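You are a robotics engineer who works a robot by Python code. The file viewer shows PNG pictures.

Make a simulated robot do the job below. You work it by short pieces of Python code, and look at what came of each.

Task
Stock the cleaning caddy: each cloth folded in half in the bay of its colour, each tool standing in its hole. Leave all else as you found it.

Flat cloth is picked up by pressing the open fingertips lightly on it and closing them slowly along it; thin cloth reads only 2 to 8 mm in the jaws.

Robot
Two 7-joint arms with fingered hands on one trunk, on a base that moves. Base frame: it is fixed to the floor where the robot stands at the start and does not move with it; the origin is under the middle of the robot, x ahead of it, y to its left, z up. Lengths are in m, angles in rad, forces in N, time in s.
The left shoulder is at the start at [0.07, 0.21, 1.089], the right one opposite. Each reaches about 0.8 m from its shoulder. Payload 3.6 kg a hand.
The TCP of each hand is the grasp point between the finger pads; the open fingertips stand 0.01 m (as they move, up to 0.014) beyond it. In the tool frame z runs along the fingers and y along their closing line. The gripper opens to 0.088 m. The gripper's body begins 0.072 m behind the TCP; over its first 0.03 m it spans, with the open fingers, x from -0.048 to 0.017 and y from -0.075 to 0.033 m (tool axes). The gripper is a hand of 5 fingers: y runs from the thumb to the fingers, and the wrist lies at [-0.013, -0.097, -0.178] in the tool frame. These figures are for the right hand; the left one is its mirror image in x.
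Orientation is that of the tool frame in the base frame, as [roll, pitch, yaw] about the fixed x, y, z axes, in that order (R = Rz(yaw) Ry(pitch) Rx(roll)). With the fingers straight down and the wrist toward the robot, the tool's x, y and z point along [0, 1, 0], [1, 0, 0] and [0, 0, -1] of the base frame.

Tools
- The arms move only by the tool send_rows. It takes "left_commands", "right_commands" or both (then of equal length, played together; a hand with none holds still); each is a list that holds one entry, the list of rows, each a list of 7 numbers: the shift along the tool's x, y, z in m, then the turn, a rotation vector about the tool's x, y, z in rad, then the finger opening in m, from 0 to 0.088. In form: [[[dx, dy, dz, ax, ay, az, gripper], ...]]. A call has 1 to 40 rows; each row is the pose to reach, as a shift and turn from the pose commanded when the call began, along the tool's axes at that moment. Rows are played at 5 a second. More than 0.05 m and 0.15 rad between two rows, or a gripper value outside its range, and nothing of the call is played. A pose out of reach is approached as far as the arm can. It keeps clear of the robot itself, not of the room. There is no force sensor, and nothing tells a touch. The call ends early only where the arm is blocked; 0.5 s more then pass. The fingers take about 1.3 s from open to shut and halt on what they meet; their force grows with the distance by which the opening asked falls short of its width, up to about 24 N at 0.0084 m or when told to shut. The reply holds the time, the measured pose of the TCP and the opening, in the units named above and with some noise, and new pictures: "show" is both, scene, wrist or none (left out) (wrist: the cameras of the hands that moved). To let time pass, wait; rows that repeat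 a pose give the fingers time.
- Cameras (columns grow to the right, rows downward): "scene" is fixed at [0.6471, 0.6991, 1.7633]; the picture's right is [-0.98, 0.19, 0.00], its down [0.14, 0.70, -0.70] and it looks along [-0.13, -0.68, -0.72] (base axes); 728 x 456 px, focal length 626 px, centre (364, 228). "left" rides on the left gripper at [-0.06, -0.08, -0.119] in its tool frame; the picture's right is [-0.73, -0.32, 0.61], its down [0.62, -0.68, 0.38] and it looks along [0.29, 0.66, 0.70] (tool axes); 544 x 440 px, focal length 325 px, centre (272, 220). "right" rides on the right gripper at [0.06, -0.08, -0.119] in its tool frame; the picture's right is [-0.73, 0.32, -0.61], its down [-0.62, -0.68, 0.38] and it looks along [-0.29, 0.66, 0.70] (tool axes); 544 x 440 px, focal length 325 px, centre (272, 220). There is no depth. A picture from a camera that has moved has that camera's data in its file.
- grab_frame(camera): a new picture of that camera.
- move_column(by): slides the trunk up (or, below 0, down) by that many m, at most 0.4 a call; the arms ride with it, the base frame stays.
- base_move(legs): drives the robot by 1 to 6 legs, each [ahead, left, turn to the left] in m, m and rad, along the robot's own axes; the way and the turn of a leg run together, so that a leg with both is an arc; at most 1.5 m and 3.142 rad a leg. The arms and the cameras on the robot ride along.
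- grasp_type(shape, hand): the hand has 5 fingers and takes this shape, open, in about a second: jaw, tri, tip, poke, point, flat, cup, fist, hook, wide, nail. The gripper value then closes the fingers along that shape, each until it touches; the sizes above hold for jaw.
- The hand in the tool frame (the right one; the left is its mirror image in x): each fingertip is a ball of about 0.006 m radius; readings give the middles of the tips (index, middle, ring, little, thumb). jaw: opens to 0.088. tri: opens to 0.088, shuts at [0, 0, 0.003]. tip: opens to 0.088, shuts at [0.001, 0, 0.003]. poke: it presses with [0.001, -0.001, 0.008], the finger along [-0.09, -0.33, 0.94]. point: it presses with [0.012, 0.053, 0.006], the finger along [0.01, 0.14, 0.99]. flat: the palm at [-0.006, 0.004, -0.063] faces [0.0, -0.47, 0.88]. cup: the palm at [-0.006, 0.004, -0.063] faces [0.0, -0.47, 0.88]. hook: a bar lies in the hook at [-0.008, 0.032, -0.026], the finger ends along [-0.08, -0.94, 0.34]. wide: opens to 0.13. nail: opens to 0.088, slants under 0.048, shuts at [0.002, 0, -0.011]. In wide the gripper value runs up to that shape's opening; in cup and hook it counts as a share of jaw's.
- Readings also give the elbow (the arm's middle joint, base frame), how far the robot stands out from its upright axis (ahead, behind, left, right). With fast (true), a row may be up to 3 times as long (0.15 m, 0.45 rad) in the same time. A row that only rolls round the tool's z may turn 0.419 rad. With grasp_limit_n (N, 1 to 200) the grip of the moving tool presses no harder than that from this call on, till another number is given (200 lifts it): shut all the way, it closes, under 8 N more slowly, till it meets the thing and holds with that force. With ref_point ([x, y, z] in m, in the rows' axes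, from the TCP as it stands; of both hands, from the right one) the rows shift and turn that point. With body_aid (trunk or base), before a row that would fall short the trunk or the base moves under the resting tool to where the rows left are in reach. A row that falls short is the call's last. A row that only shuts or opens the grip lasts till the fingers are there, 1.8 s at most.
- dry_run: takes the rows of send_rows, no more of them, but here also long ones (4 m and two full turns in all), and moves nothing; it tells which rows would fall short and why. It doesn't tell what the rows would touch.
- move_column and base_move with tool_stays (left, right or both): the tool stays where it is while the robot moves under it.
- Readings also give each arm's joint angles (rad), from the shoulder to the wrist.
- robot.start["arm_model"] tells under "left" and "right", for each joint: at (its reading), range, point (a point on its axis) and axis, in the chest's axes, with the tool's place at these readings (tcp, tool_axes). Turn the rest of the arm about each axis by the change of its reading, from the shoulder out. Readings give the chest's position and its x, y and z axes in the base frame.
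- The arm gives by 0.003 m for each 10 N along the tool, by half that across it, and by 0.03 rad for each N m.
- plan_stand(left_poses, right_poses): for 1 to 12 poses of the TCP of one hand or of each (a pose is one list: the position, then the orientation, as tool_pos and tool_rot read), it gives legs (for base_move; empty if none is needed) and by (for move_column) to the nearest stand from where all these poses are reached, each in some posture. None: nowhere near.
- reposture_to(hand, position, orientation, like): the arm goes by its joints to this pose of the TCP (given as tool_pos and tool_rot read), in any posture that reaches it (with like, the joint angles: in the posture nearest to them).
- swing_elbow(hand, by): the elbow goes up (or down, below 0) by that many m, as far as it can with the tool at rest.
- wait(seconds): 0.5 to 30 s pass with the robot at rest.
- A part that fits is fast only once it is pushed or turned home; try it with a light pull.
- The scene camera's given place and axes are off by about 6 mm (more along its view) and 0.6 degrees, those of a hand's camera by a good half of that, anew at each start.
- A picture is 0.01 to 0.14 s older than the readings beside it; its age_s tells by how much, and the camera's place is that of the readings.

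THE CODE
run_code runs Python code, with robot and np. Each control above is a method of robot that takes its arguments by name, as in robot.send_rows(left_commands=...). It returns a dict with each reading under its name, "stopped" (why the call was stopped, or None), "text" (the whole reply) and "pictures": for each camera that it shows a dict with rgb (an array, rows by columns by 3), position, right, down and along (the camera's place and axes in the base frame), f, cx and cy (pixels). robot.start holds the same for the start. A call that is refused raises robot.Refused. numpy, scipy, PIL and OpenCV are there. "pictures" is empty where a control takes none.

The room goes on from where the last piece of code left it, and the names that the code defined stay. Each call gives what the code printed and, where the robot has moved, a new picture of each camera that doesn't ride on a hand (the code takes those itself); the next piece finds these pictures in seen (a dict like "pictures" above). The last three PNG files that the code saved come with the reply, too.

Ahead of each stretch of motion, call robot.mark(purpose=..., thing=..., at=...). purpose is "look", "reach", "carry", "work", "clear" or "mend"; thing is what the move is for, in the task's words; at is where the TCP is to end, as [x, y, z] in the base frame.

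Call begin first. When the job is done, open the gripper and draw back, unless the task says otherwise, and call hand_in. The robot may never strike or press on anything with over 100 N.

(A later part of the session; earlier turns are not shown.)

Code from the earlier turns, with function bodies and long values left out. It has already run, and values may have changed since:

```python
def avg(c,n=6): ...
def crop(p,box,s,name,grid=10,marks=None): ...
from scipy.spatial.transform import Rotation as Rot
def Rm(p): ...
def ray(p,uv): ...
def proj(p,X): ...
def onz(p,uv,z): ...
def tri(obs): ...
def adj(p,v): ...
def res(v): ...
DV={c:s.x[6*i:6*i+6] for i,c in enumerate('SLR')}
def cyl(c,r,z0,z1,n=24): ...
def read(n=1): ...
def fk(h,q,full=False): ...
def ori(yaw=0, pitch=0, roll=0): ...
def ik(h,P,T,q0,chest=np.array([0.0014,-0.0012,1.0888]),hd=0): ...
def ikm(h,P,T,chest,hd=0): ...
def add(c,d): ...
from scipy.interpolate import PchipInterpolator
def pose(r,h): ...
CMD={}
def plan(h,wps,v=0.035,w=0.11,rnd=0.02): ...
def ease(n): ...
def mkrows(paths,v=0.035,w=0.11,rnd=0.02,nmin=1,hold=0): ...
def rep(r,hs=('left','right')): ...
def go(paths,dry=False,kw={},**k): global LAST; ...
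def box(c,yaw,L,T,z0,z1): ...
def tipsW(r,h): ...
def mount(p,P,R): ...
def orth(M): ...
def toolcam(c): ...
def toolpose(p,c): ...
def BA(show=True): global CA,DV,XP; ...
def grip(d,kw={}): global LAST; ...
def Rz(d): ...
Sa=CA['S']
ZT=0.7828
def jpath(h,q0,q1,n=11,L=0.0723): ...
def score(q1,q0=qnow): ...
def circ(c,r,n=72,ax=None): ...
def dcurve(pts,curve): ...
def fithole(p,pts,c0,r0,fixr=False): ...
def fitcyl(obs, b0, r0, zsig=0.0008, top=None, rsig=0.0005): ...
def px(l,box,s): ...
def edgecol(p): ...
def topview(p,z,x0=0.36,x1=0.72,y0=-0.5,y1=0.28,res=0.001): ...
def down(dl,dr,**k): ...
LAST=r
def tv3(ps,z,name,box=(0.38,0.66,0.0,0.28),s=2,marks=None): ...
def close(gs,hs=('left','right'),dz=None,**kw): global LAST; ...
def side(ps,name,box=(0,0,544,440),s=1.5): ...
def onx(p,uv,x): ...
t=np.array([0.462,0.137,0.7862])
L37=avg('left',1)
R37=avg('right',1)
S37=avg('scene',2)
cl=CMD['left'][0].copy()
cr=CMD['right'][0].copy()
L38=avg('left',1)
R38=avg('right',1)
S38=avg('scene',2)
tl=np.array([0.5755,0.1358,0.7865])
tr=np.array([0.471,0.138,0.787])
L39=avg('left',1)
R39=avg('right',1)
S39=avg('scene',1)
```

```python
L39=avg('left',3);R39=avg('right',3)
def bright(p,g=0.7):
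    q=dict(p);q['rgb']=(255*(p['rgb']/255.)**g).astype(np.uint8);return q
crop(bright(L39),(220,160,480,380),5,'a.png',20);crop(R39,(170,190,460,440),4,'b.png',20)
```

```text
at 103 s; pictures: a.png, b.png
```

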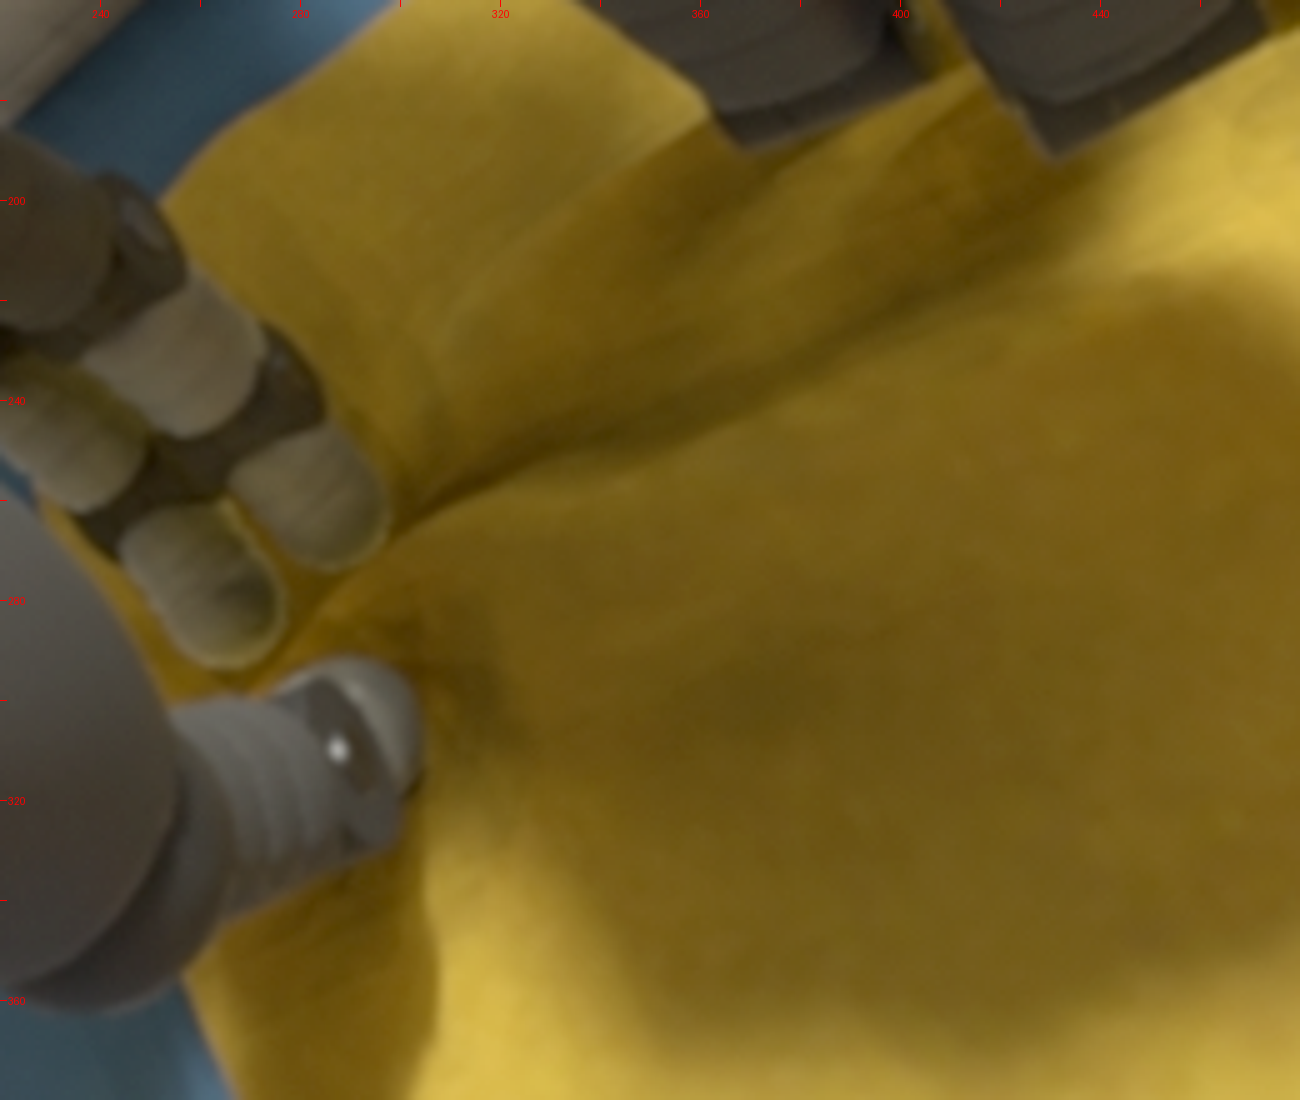

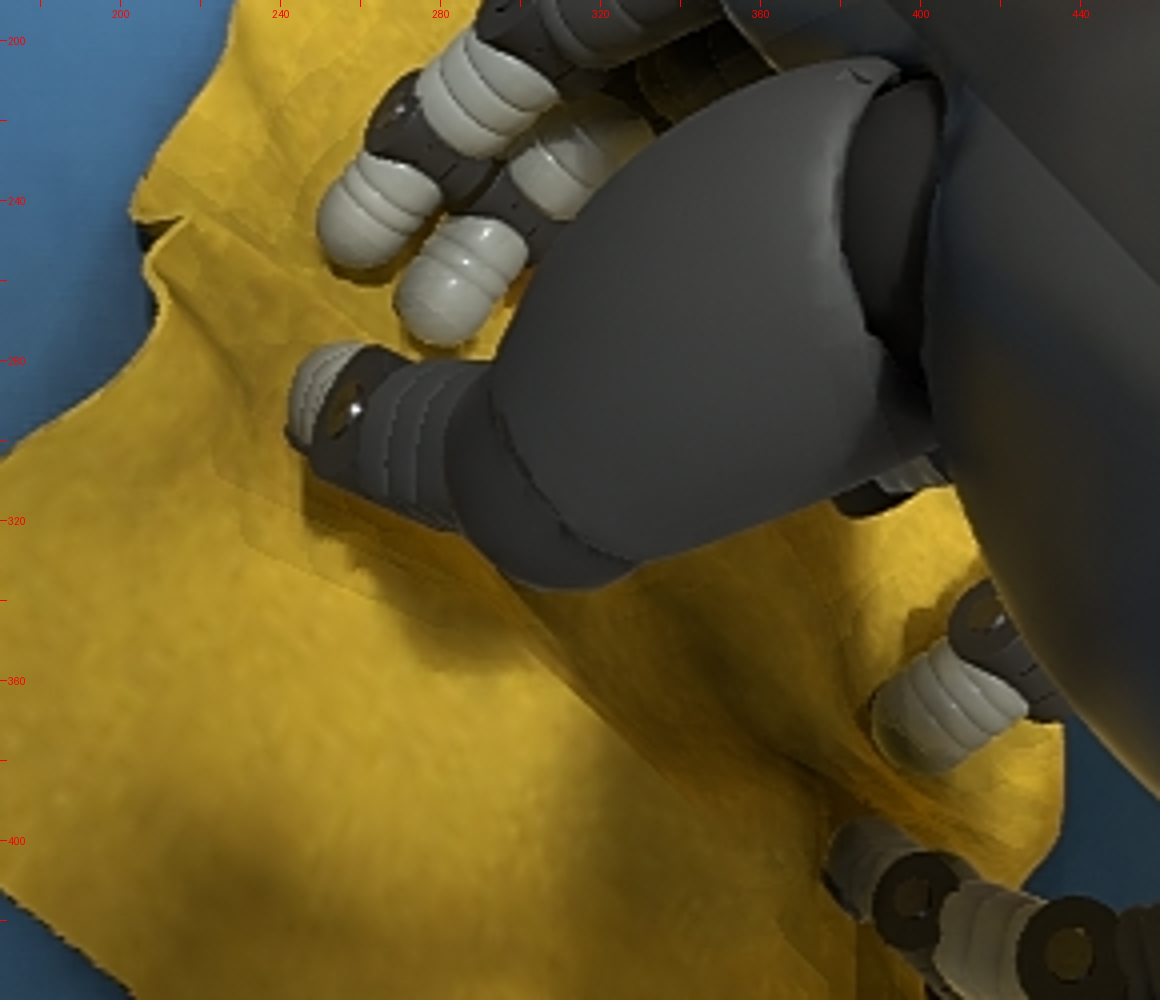

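```python
r=close([0.011,0.005,0.0])
L40=avg('left',1);R40=avg('right',1)
cl=CMD['left'][0].copy();cr=CMD['right'][0].copy()
r=go({'left':[(cl+[0,0,0.024],)],'right':[(cr+[0,0,0.024],)]},v=0.007)
L41=avg('left',1);R41=avg('right',1)
side([bright(L40),R40],'a.png');side([bright(L41),R41],'b.png')
```

```text
t 104.6 stopped None []
left [0.5756 0.1328 0.7898] err mm [ 0.1 -3.   3.3] rot [-0.007  0.     0.004] grip 0.0069 q [1.428, 0.885, -1.745, 1.323, 2.248, -1.072, -1.426]
   tips [[-0.0072, 0.0098, 0.0039], [0.0066, 0.0066, 0.0023], [0.0209, -0.0036, -0.0551], [0.0314, -0.0037, -0.0589], [-0.0022, -0.0004, 0.0004]]
right [0.4707 0.1388 0.7883] err mm [-0.3  0.8  1.3] rot [ 0.004 -0.002  0.004] grip 0.0058 q [1.257, -0.129, -1.581, 1.237, 1.405, -0.84, -0.227]
   tips [[0.0075, 0.0066, 0.0021], [-0.0073, 0.0035, 0.0005], [-0.0208, -0.0037, -0.0551], [-0.0311, -0.0052, -0.0587], [0.001, 0.0038, -0.0019]]
t 106.4 stopped None []
left [0.5747 0.1349 0.8132] err mm [-0.8 -0.9  2.7] rot [-0.004  0.001  0.004] grip 0.0036 q [1.466, 0.908, -1.73, 1.361, 2.232, -1.103, -1.381]
   tips [[-0.0072, 0.0098, 0.0039], [0.0087, 0.0031, 0.001], [0.0209, -0.0036, -0.0551], [0.0314, -0.0037, -0.0589], [-0.0027, -0.0006, -0.0007]]
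right [0.4693 0.1378 0.8116] err mm [-1.7 -0.2  0.6] rot [-0.001  0.002  0.002] grip 0.0 q [1.292, -0.117, -1.557, 1.281, 1.408, -0.878, -0.192]
   tips [[0.0048, 0.0047, 0.0037], [-0.0104, -0.0013, 0.0009], [-0.0208, -0.0052, -0.0497], [-0.0303, -0.0074, -0.055], [-0.001, 0.0028, -0.0006]]
at 106 s; pictures: scene, a.png, b.png
```

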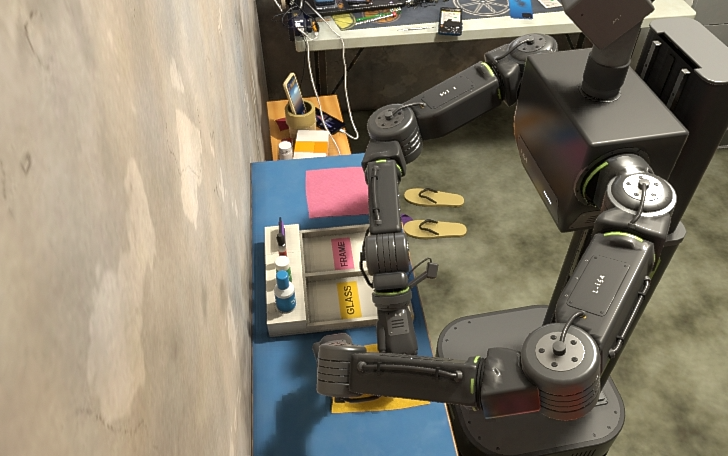

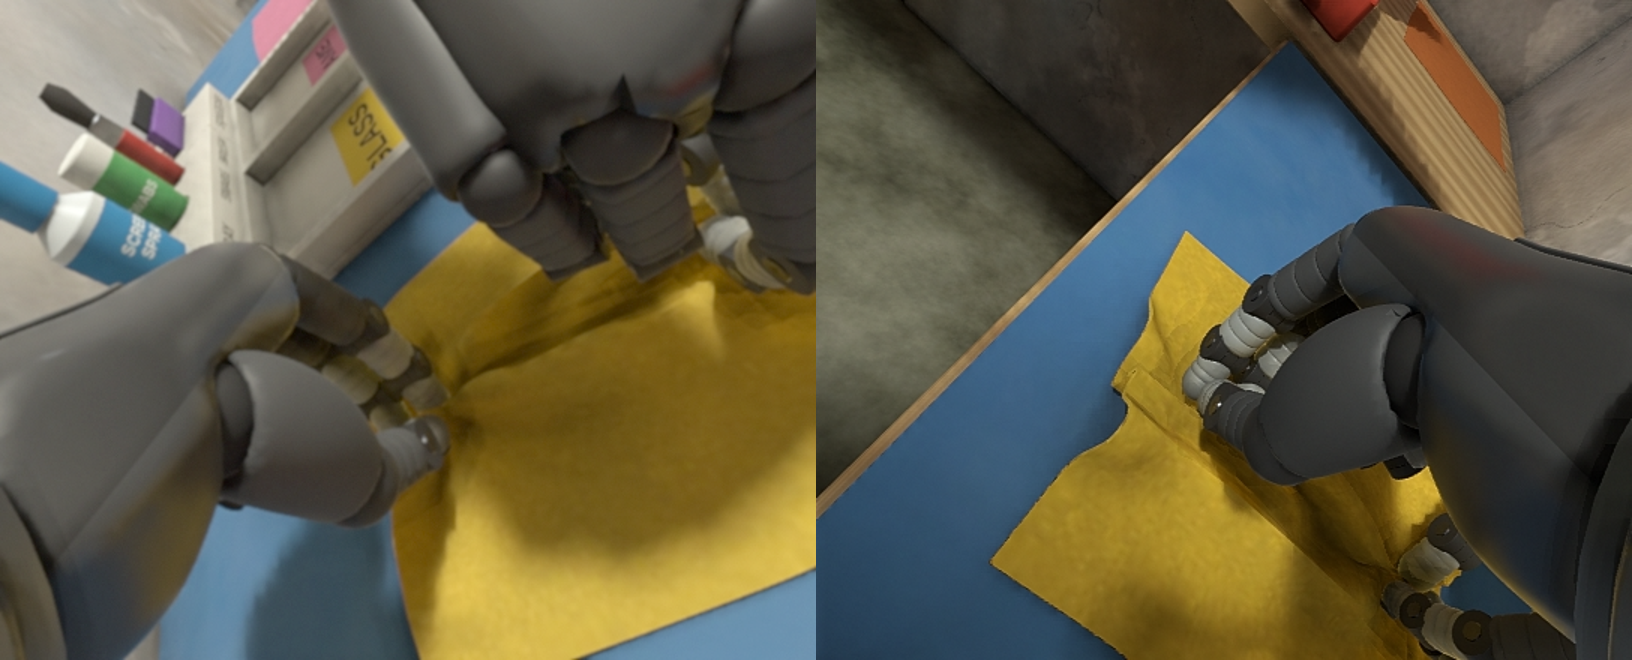

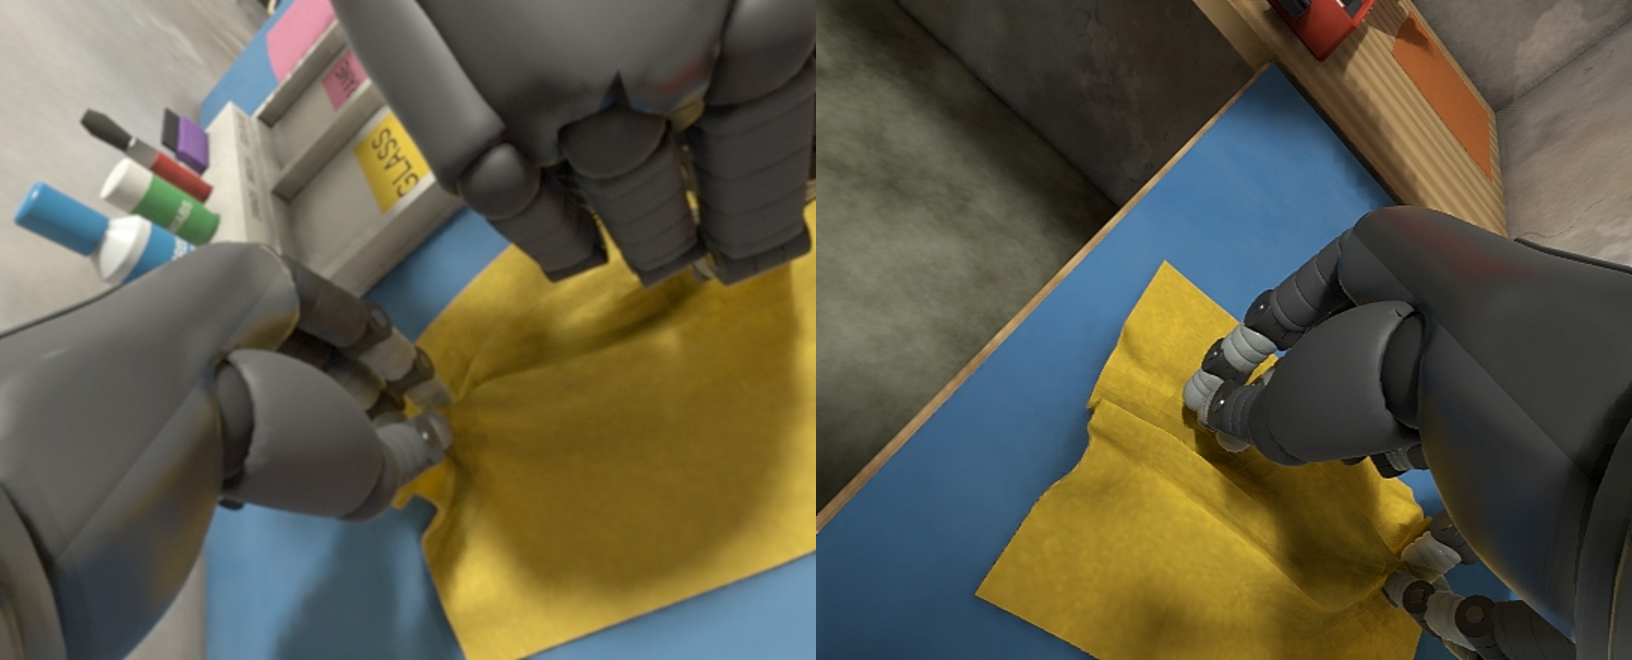

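```python
L41=avg('left',2);R41=avg('right',2);S41=avg('scene',2)
tv3([adj(S41,DV['S']),bright(adj(L41,DV['L'])),adj(R41,DV['R'])],ZT+.001,'c.png',marks=[CMD['left'][0],CMD['right'][0]])
crop(R41,(90,160,440,440),4,'b.png',20);crop(bright(L41),(220,140,544,440),4,'a.png',20)
```

```text
at 106 s; pictures: c.png, b.png, a.png
```

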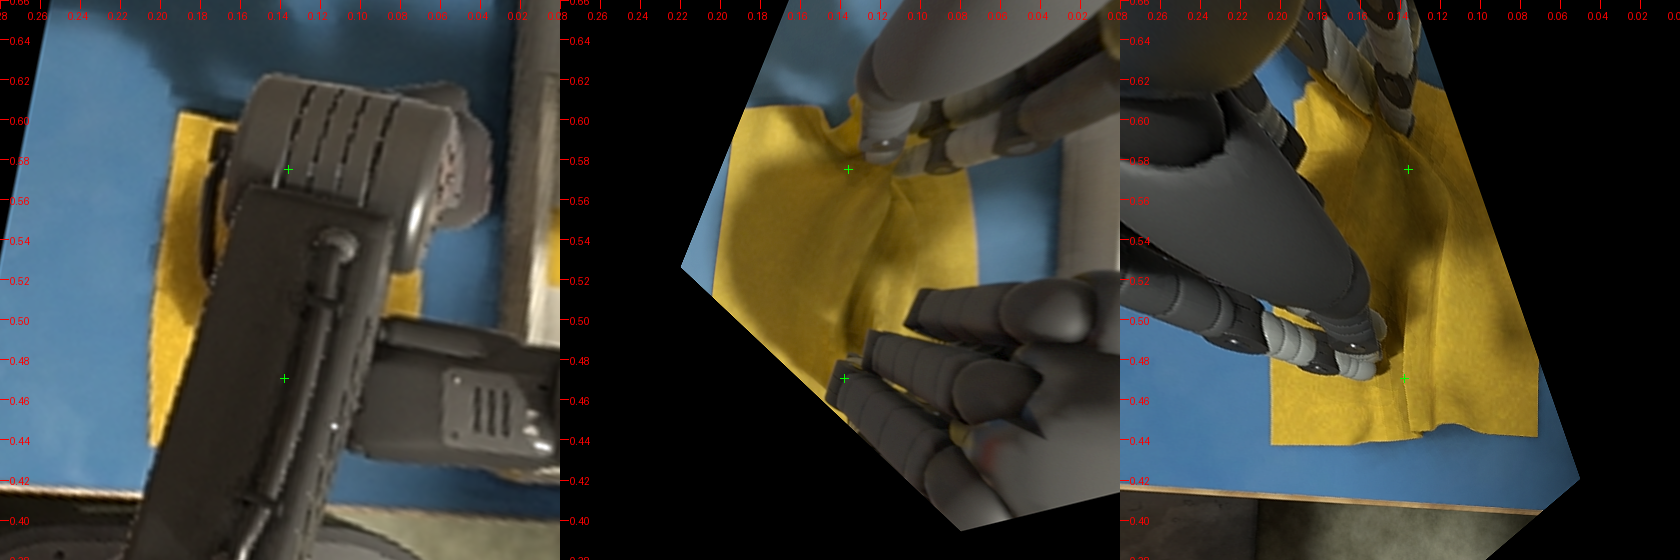

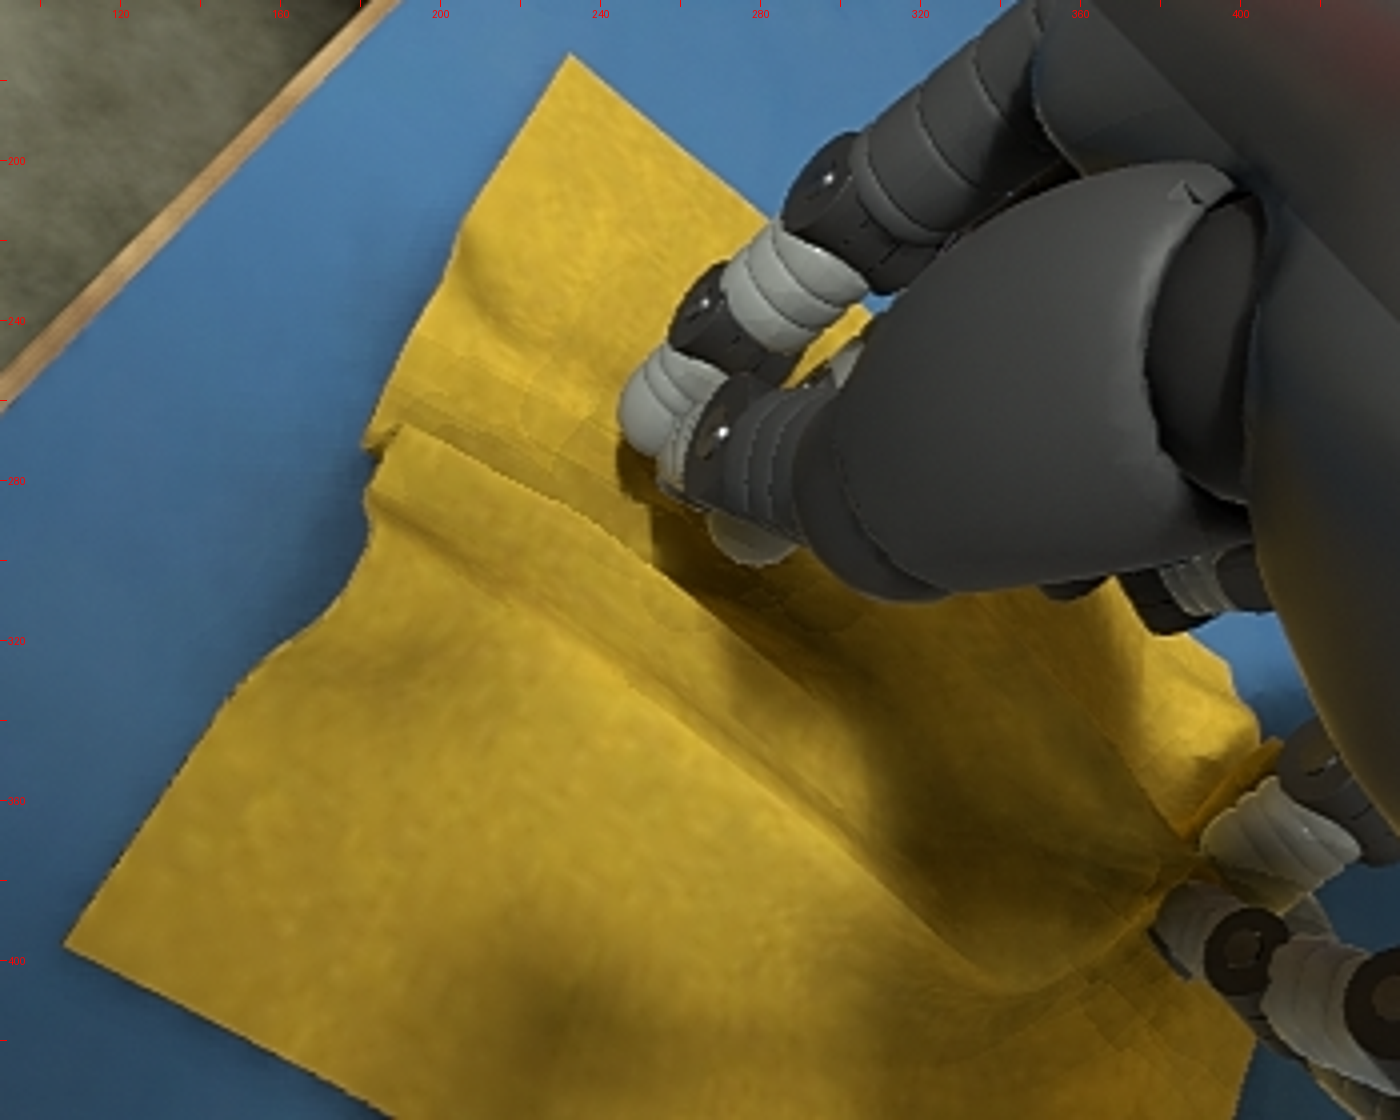

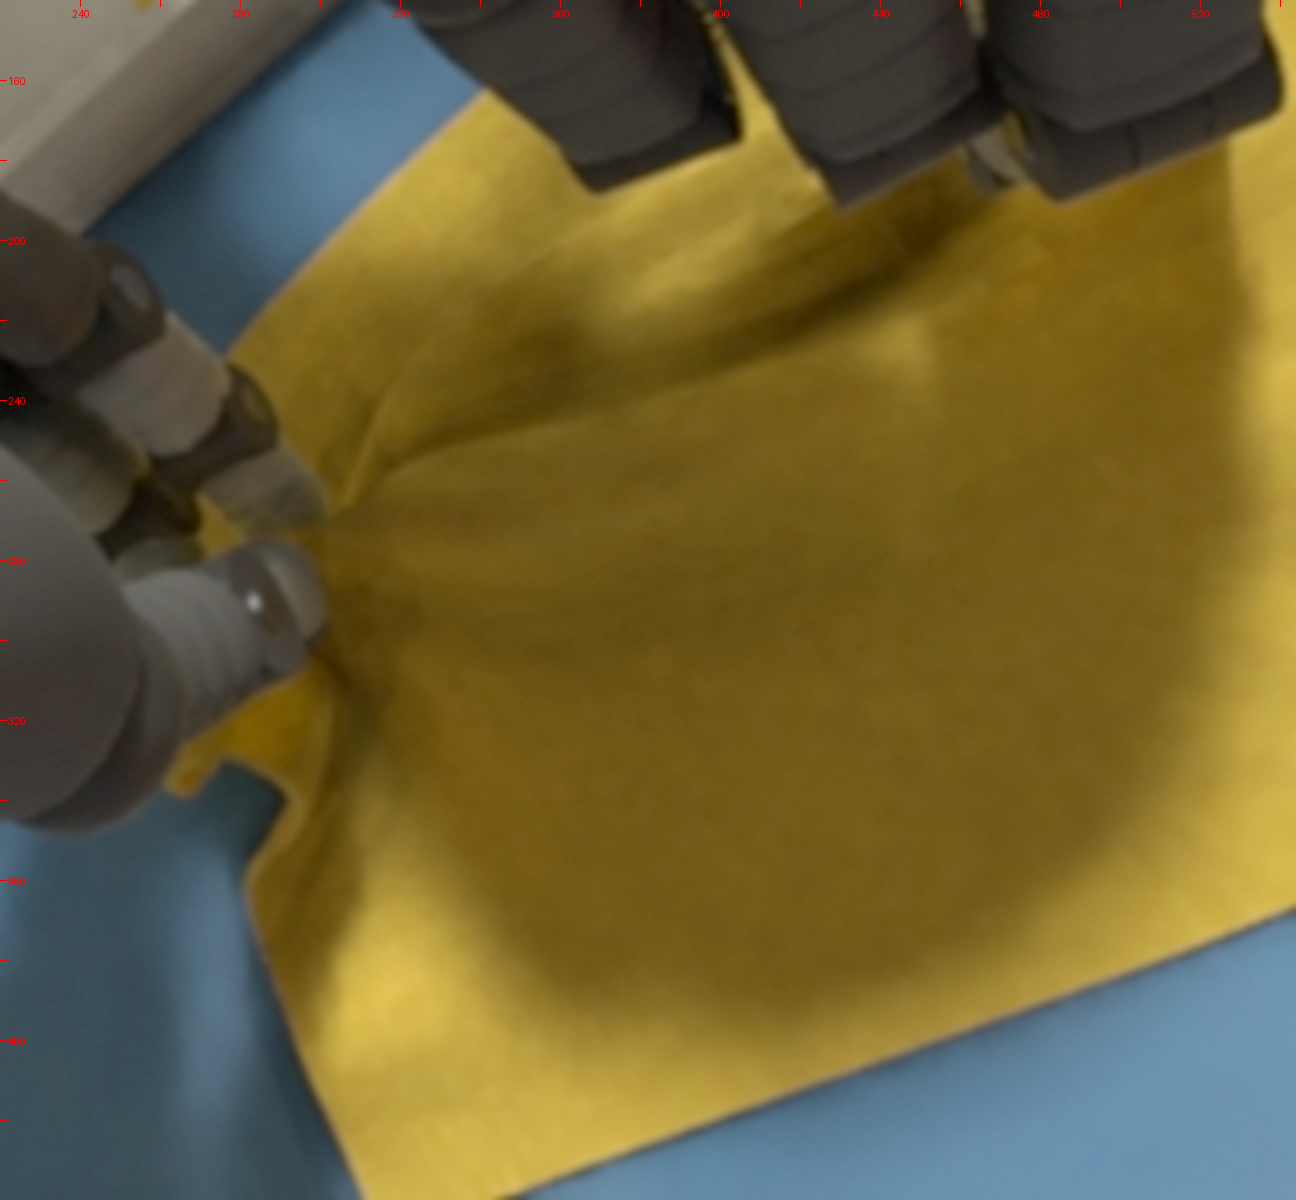

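```python
cr=CMD['right'][0].copy()
tr=np.array([0.472,0.138,0.787])
robot.mark(purpose='mend',thing='yellow cloth',at=[float(x) for x in tr])
r=grip({'right':0.031})
r=go({'right':[(tr+[0,0,0.012],ori(-1.5+90,0.6)),(tr,)]},v=0.007)
robot.mark(purpose='work',thing='yellow cloth',at=[float(x) for x in tr])
R42=avg('right',1)
r=close([0.026,0.021,0.016],hs=('right',),grasp_limit_n=15)
R43=avg('right',1);L43=avg('left',1)
side([R42,R43],'a.png',(100,150,440,440),2.4);crop(bright(L43),(220,100,544,400),3,'b.png',20)
```

```text
t 107.7 stopped None []
right [0.4692 0.1379 0.8115] err mm [-1.8 -0.1  0.5] rot [-0.001  0.002  0.002] grip 0.0304 q [1.292, -0.117, -1.557, 1.281, 1.408, -0.878, -0.192]
   tips [[0.0075, 0.0214, 0.0037], [-0.0067, 0.0209, 0.0035], [-0.0208, -0.0062, -0.0456], [-0.0301, -0.0071, -0.0522], [-0.0004, -0.0221, 0.0018]]
t 109.0 stopped None []
right [0.4723 0.1382 0.7909] err mm [0.3 0.2 3.9] rot [-0.001  0.004  0.003] grip 0.0311 q [1.255, -0.133, -1.571, 1.232, 1.403, -0.862, -0.23]
   tips [[0.0075, 0.0214, 0.0037], [-0.0067, 0.0209, 0.0035], [-0.0208, -0.0062, -0.0456], [-0.0301, -0.0071, -0.0522], [-0.0004, -0.0221, 0.0018]]
t 110.4 stopped None []
right [0.4714 0.1376 0.7896] err mm [-0.6 -0.4  2.6] rot [-0.001  0.004  0.003] grip 0.0114 q [1.253, -0.133, -1.571, 1.23, 1.401, -0.86, -0.232]
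   tips [[0.0075, 0.0091, 0.0019], [-0.0074, 0.0075, 0.001], [-0.0216, -0.0062, -0.0532], [-0.0303, -0.006, -0.0578], [0.0004, -0.0034, -0.0007]]
at 111 s; pictures: scene, a.png, b.png
```

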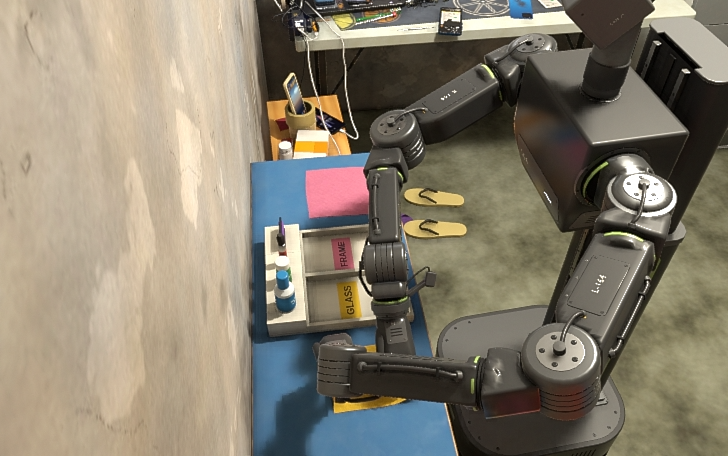

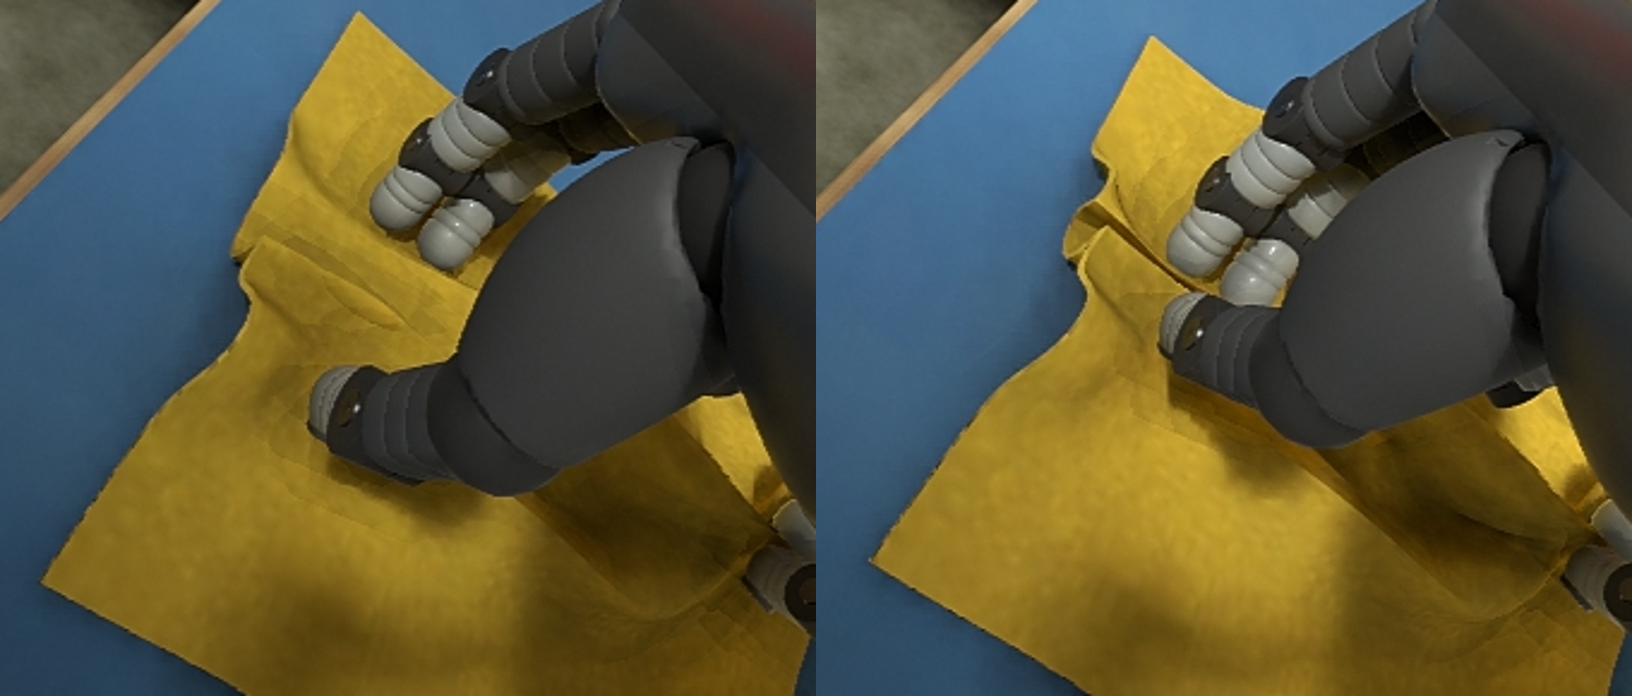

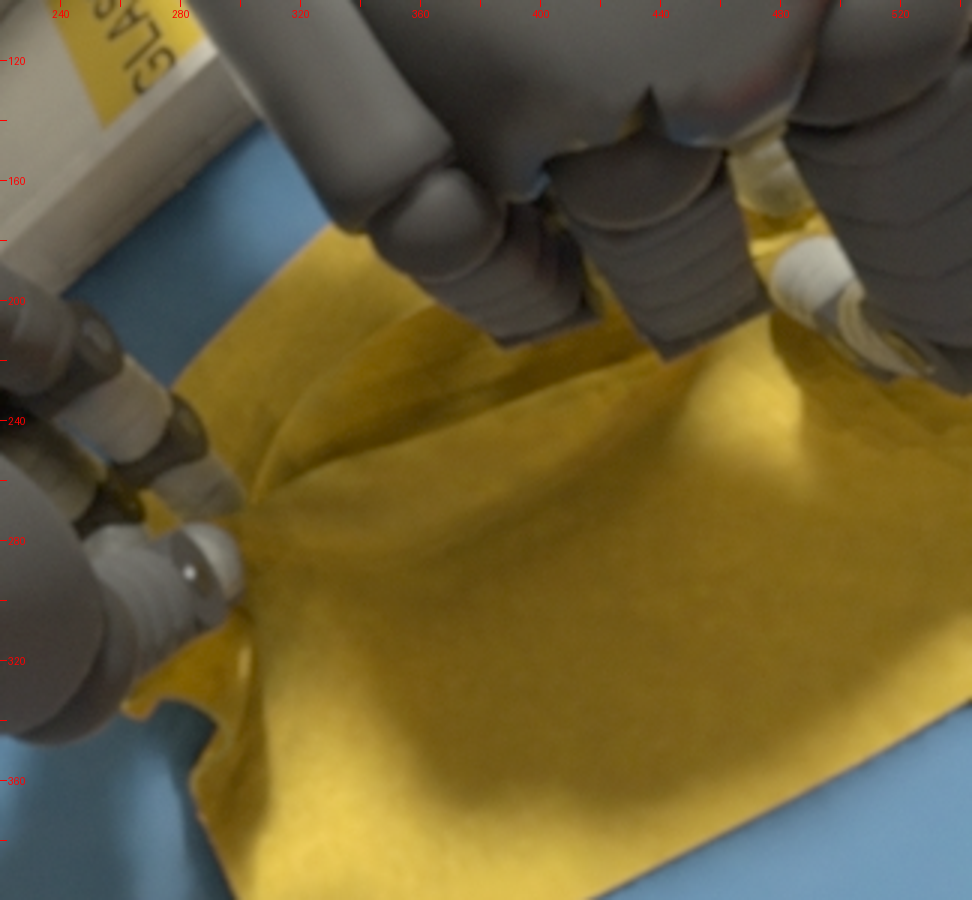

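```python
r=close([0.008,0.0],hs=('right',))
cl=CMD['left'][0].copy();cr=CMD['right'][0].copy()
robot.mark(purpose='work',thing='yellow cloth',at=[float(cr[0]),float(cr[1]),0.84])
r=go({'left':[((cl[0],cl[1],0.838),)],'right':[((cr[0],cr[1],0.84),)]},v=0.009)
R44=avg('right',1);L44=avg('left',1)
side([bright(L44),R44],'a.png')
```

```text
t 112.0 stopped None []
right [0.4712 0.1376 0.79  ] err mm [-0.8 -0.4  3. ] rot [-0.001  0.004  0.003] grip 0.0055 q [1.253, -0.133, -1.571, 1.23, 1.403, -0.86, -0.232]
   tips [[0.0057, 0.0068, 0.0019], [-0.0085, 0.0067, 0.002], [-0.0214, -0.0051, -0.0531], [-0.0306, -0.0047, -0.0579], [0.0012, -0.0039, 0.0011]]
t 114.0 stopped None []
left [0.5752 0.1345 0.8389] err mm [-0.3 -1.3  0.9] rot [-0.004  0.001  0.004] grip 0.0039 q [1.543, 0.922, -1.758, 1.391, 2.253, -1.131, -1.344]
   tips [[-0.0072, 0.0098, 0.0039], [0.0087, 0.0031, 0.001], [0.0209, -0.0036, -0.0551], [0.0314, -0.0037, -0.0589], [-0.0027, -0.0006, -0.0007]]
right [0.4724 0.1375 0.8399] err mm [ 0.4 -0.5 -0.1] rot [-0.003  0.006  0.003] grip 0.0008 q [1.333, -0.122, -1.508, 1.292, 1.431, -0.944, -0.18]
   tips [[0.0053, 0.0057, 0.003], [-0.0086, 0.0039, 0.0029], [-0.0205, -0.0045, -0.0551], [-0.0312, -0.0043, -0.0584], [0.0008, -0.0019, 0.0006]]
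at 114 s; pictures: scene, a.png
```

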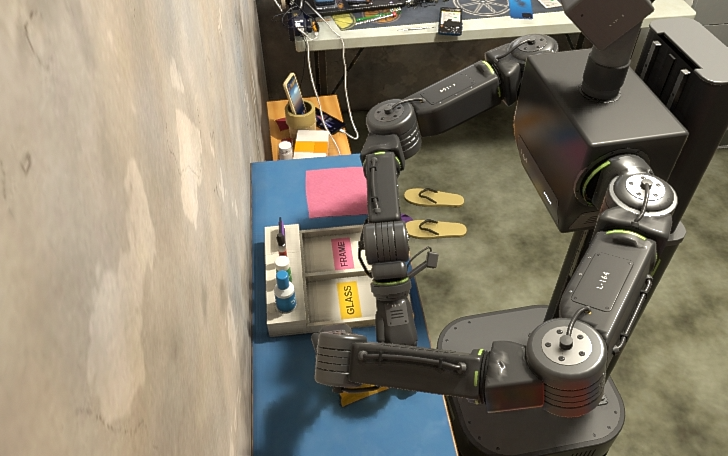

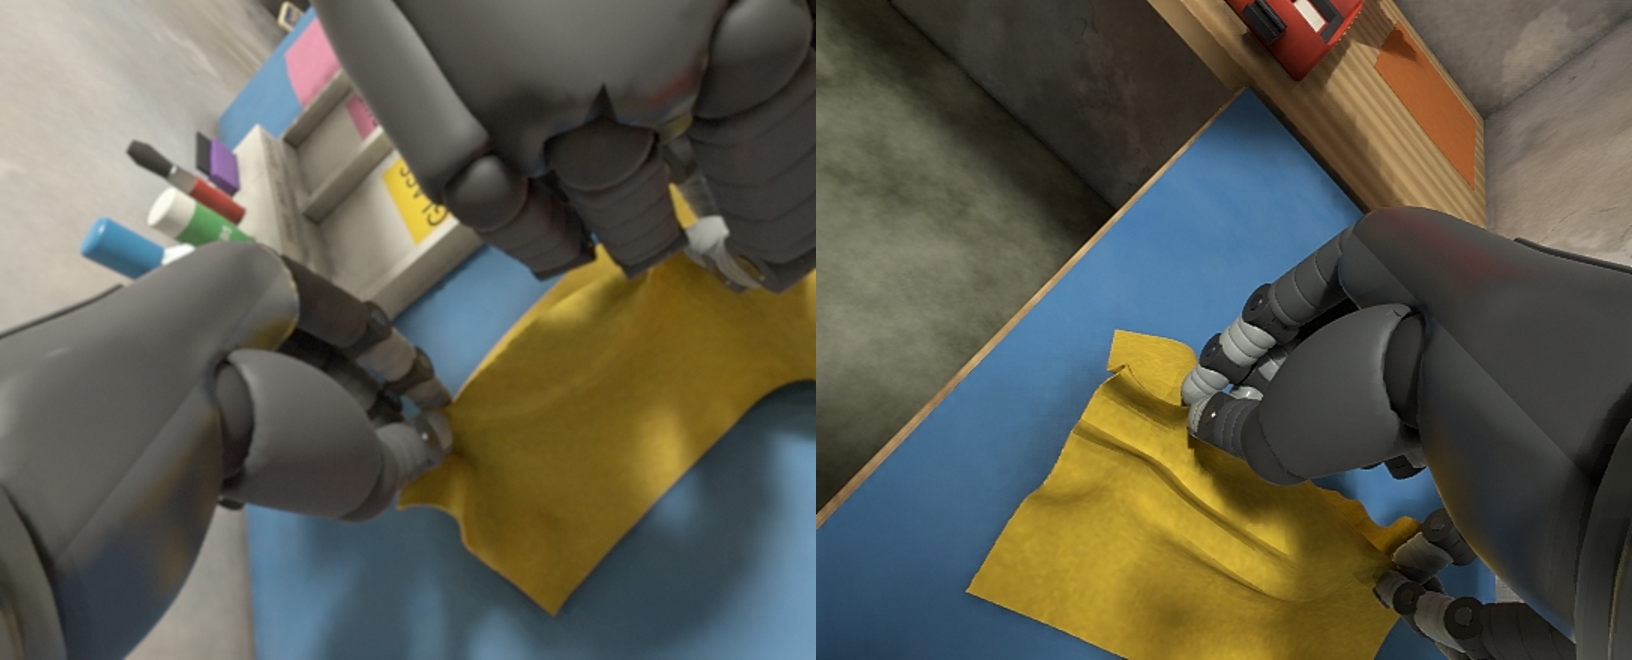

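```python
R44=avg('right',3);L44=avg('left',3);S44=avg('scene',3)
R44a=adj(R44,DV['R']);L44a=adj(L44,DV['L']);S44a=adj(S44,DV['S'])
tv3([S44a,bright(L44a),R44a],ZT+.001,'c.png',marks=[CMD['left'][0],CMD['right'][0]])
crop(R44,(80,180,440,440),4,'b.png',20);crop(S44,(310,330,440,430),9,'a.png')
print('mm',onz(R44a,(100.5,394),0.783),'pp',onz(L44a,(371,410),0.783))
```

```text
mm [0.4479 0.0756 0.783 ] pp [0.5855 0.184  0.783 ]
at 114 s; pictures: c.png, b.png, a.png
```

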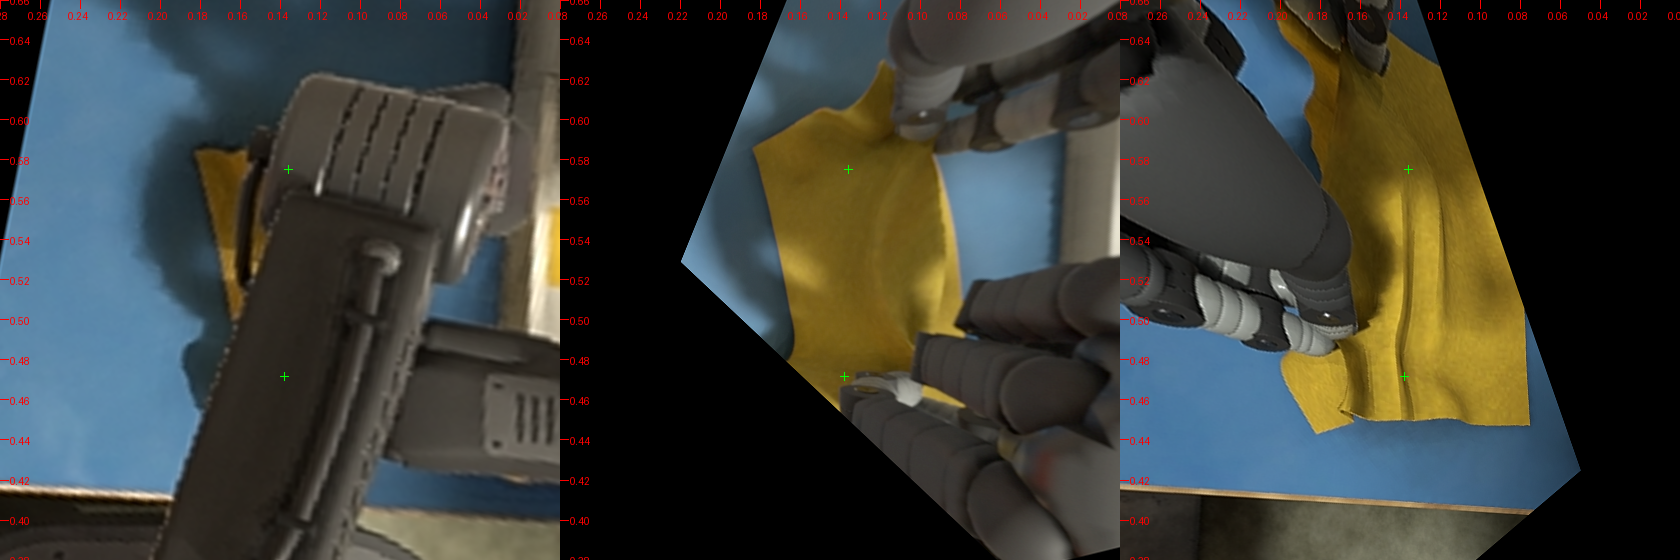

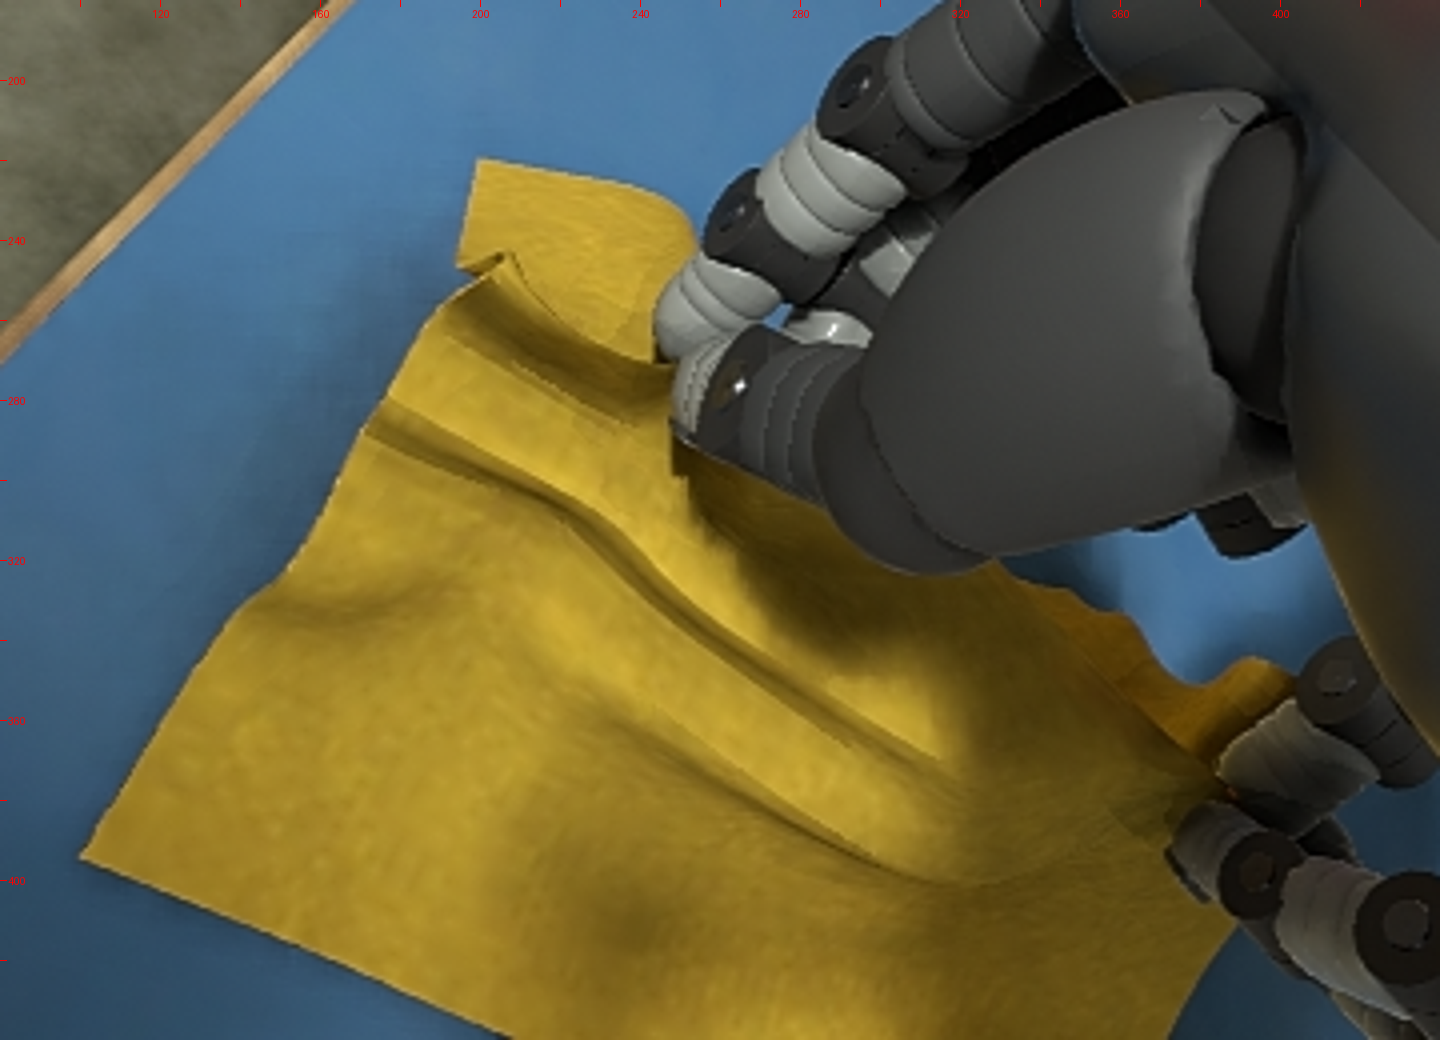

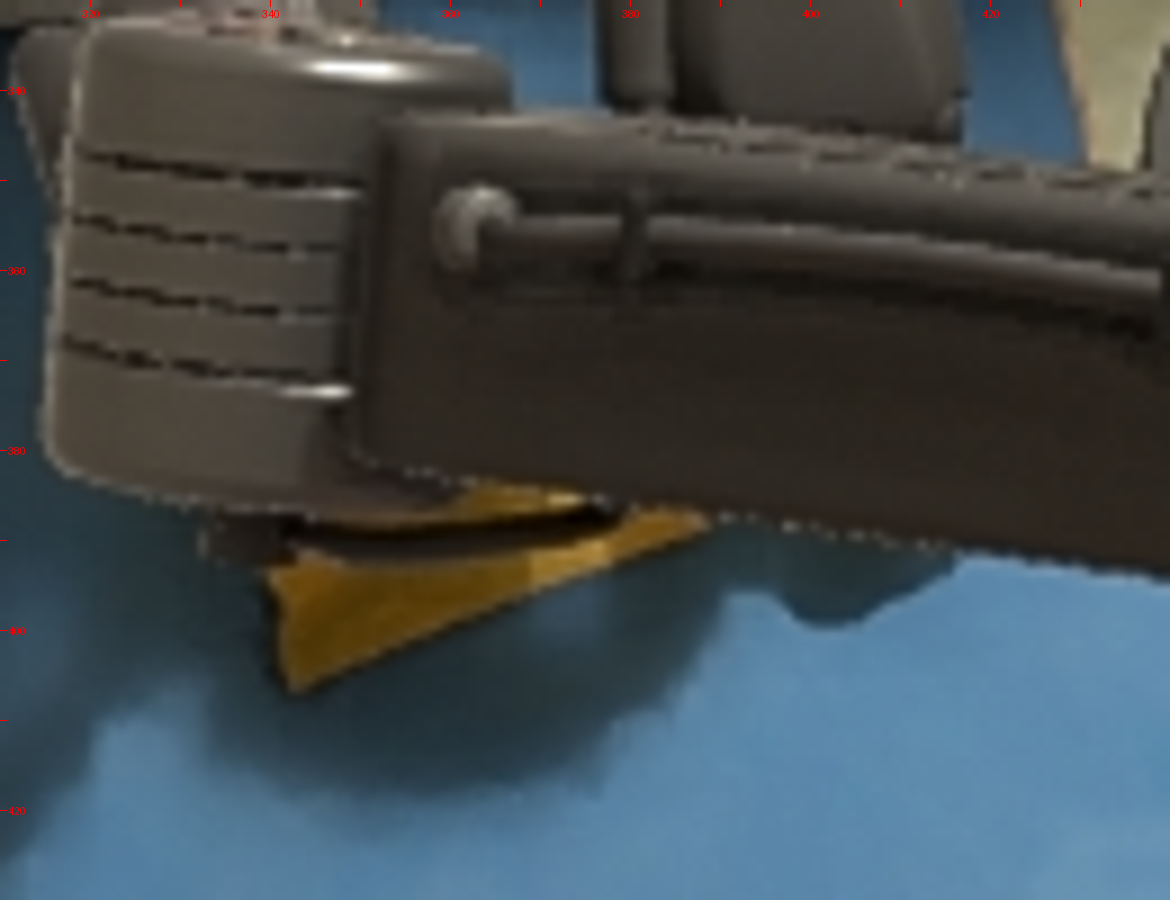

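```python
ZW=0.8045
BY={k:onz(Sa,uv,ZW) for k,uv in dict(mp=(410,311.7),mm=(400.7,267),pm=(305.6,276.6)).items()};BY['pp']=onz(CA['L'],(364.7,241),ZW);print(BY)
byc=np.mean(list(BY.values()),0);print(byc)
BP={'pm':onz(Sa,(301.8,232.6),ZW),'mp':onz(Sa,(398.6,263.7),ZW),'pp':onz(CA['L'],(465,174.4),ZW)};BP['mm']=BP['pm']+BP['mp']-BP['pp'];print(BP);bpc=np.mean(list(BP.values()),0);print(bpc)
BYAW=-3.5;bu=Rz(BYAW)@[1,0,0];bv=Rz(BYAW)@[0,1,0]
def bay(c,u,v,z): p=c+bu*u+bv*v;p[2]=z;return p
cl=CMD['left'][0].copy();cr=CMD['right'][0].copy()
tl=bay(byc,0.052,0.03,0.897);tr=bay(byc,-0.050,0.03,0.925)
path={'left':[((cl[0]-0.001,cl[1]-0.005,0.905),),(tl+[0,0.03,0.008],ori(BYAW-90,1)),(tl,)],'right':[((cr[0],cr[1]-0.005,0.933),),(tr+[0,0.03,0.008],ori(BYAW+90,0.6)),(tr,)]}
def go2(pl,pr,n,oL=None,oR=None,gL=None,gR=None,dry=False,hold=0,**kw):
    """both hands through matching via points, in step"""
    global LAST
    Y={}
    for h,pts in (('left',pl),('right',pr)): Y[h]=np.array([CMD[h][0]]+[np.array(p,float) for p in pts])
    seg=np.maximum(np.linalg.norm(np.diff(Y['left'],axis=0),axis=1),np.linalg.norm(np.diff(Y['right'],axis=0),axis=1))+1e-6
    t=np.r_[0,np.cumsum(seg)]/seg.sum();rows={};end={}
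    for h,o,g in (('left',oL,gL),('right',oR,gR)):
        P0,R0,g0=CMD[h];f=PchipInterpolator(t,Y[h]);rv=np.zeros(3) if o is None else Rot.from_matrix(R0.T@o).as_rotvec();g1=g0 if g is None else g
        rr=[[float(x) for x in np.r_[R0.T@(f(min(u,1))-P0),rv*u,g0+(g1-g0)*u]] for u in ease(n)]
        rows[h+'_commands']=[rr+[rr[-1]]*hold];end[h]=[Y[h][-1],R0 if o is None else o,g1]
    if dry: print(robot.dry_run(**rows)['text']);return
    r=robot.send_rows(**rows,**kw);CMD.update(end);LAST=r;rep(r);return r
pl=[(cl[0]-0.001,cl[1]-0.015,0.90),tl+[0,0.05,0.01],tl];pr=[(cr[0],cr[1]-0.015,0.928),tr+[0,0.05,0.01],tr]
go2(pl,pr,16,ori(BYAW-90,1),ori(BYAW+90,0.6),dry=True)
robot.mark(purpose='carry',thing='yellow cloth',at=[float(x) for x in tr])
r=go2(pl,pr,16,ori(BYAW-90,1),ori(BYAW+90,0.6))
def look(n=1):
    global Lc,Rc,Sc
    Lc=adj(avg('left',n),DV['L']);Rc=adj(avg('right',n),DV['R']);Sc=adj(avg('scene',max(n,2)),DV['S'])
look(2);side([bright(Lc),bright(Rc,0.85)],'a.png');crop(Sc,(280,200,440,350),7,'b.png')
```

```text
{'mp': array([0.4296, 0.0265, 0.8045]), 'mm': array([ 0.4214, -0.0836,  0.8045]), 'pm': array([ 0.6105, -0.0954,  0.8045]), 'pp': array([0.6175, 0.015 , 0.8045])}
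[ 0.5198 -0.0344  0.8045]
{'pm': array([ 0.6033, -0.2156,  0.8045]), 'mp': array([ 0.4236, -0.0928,  0.8045]), 'pp': array([ 0.6097, -0.1042,  0.8045]), 'mm': array([ 0.4172, -0.2042,  0.8045])}
[ 0.5134 -0.1542  0.8045]
every row is in reach
left fingertips at the last pose, as now bent (base frame): [[0.565, -0.017, 0.895], [0.58, -0.011, 0.897], [0.594, -0.004, 0.953], [0.604, -0.005, 0.957], [0.57, -0.007, 0.898]]
right fingertips at the last pose, as now bent (base frame): [[0.466, 0.004, 0.922], [0.48, 0.002, 0.923], [0.492, -0.007, 0.98], [0.502, -0.009, 0.984], [0.471, -0.003, 0.924]]
t 117.9 stopped None []
left [ 0.5704 -0.0088  0.8996] err mm [-3.1 -1.2  2.6] rot [-0.003  0.     0.002] grip 0.0039 q [1.656, 0.684, -1.74, 1.504, 2.194, -1.038, -1.0]
   tips [[-0.0072, 0.0098, 0.0039], [0.0087, 0.0031, 0.001], [0.0209, -0.0036, -0.0551], [0.0314, -0.0037, -0.0589], [-0.0027, -0.0006, -0.0007]]
right [ 0.4717 -0.0005  0.9252] err mm [0.  0.9 0.2] rot [0.003 0.003 0.001] grip 0.0008 q [1.538, 0.339, -1.489, 1.785, 1.602, -0.99, -0.08]
   tips [[0.0053, 0.0057, 0.003], [-0.0086, 0.0039, 0.0029], [-0.0205, -0.0045, -0.0551], [-0.0312, -0.0043, -0.0584], [0.0008, -0.0019, 0.0006]]
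at 118 s; pictures: scene, a.png, b.png
```

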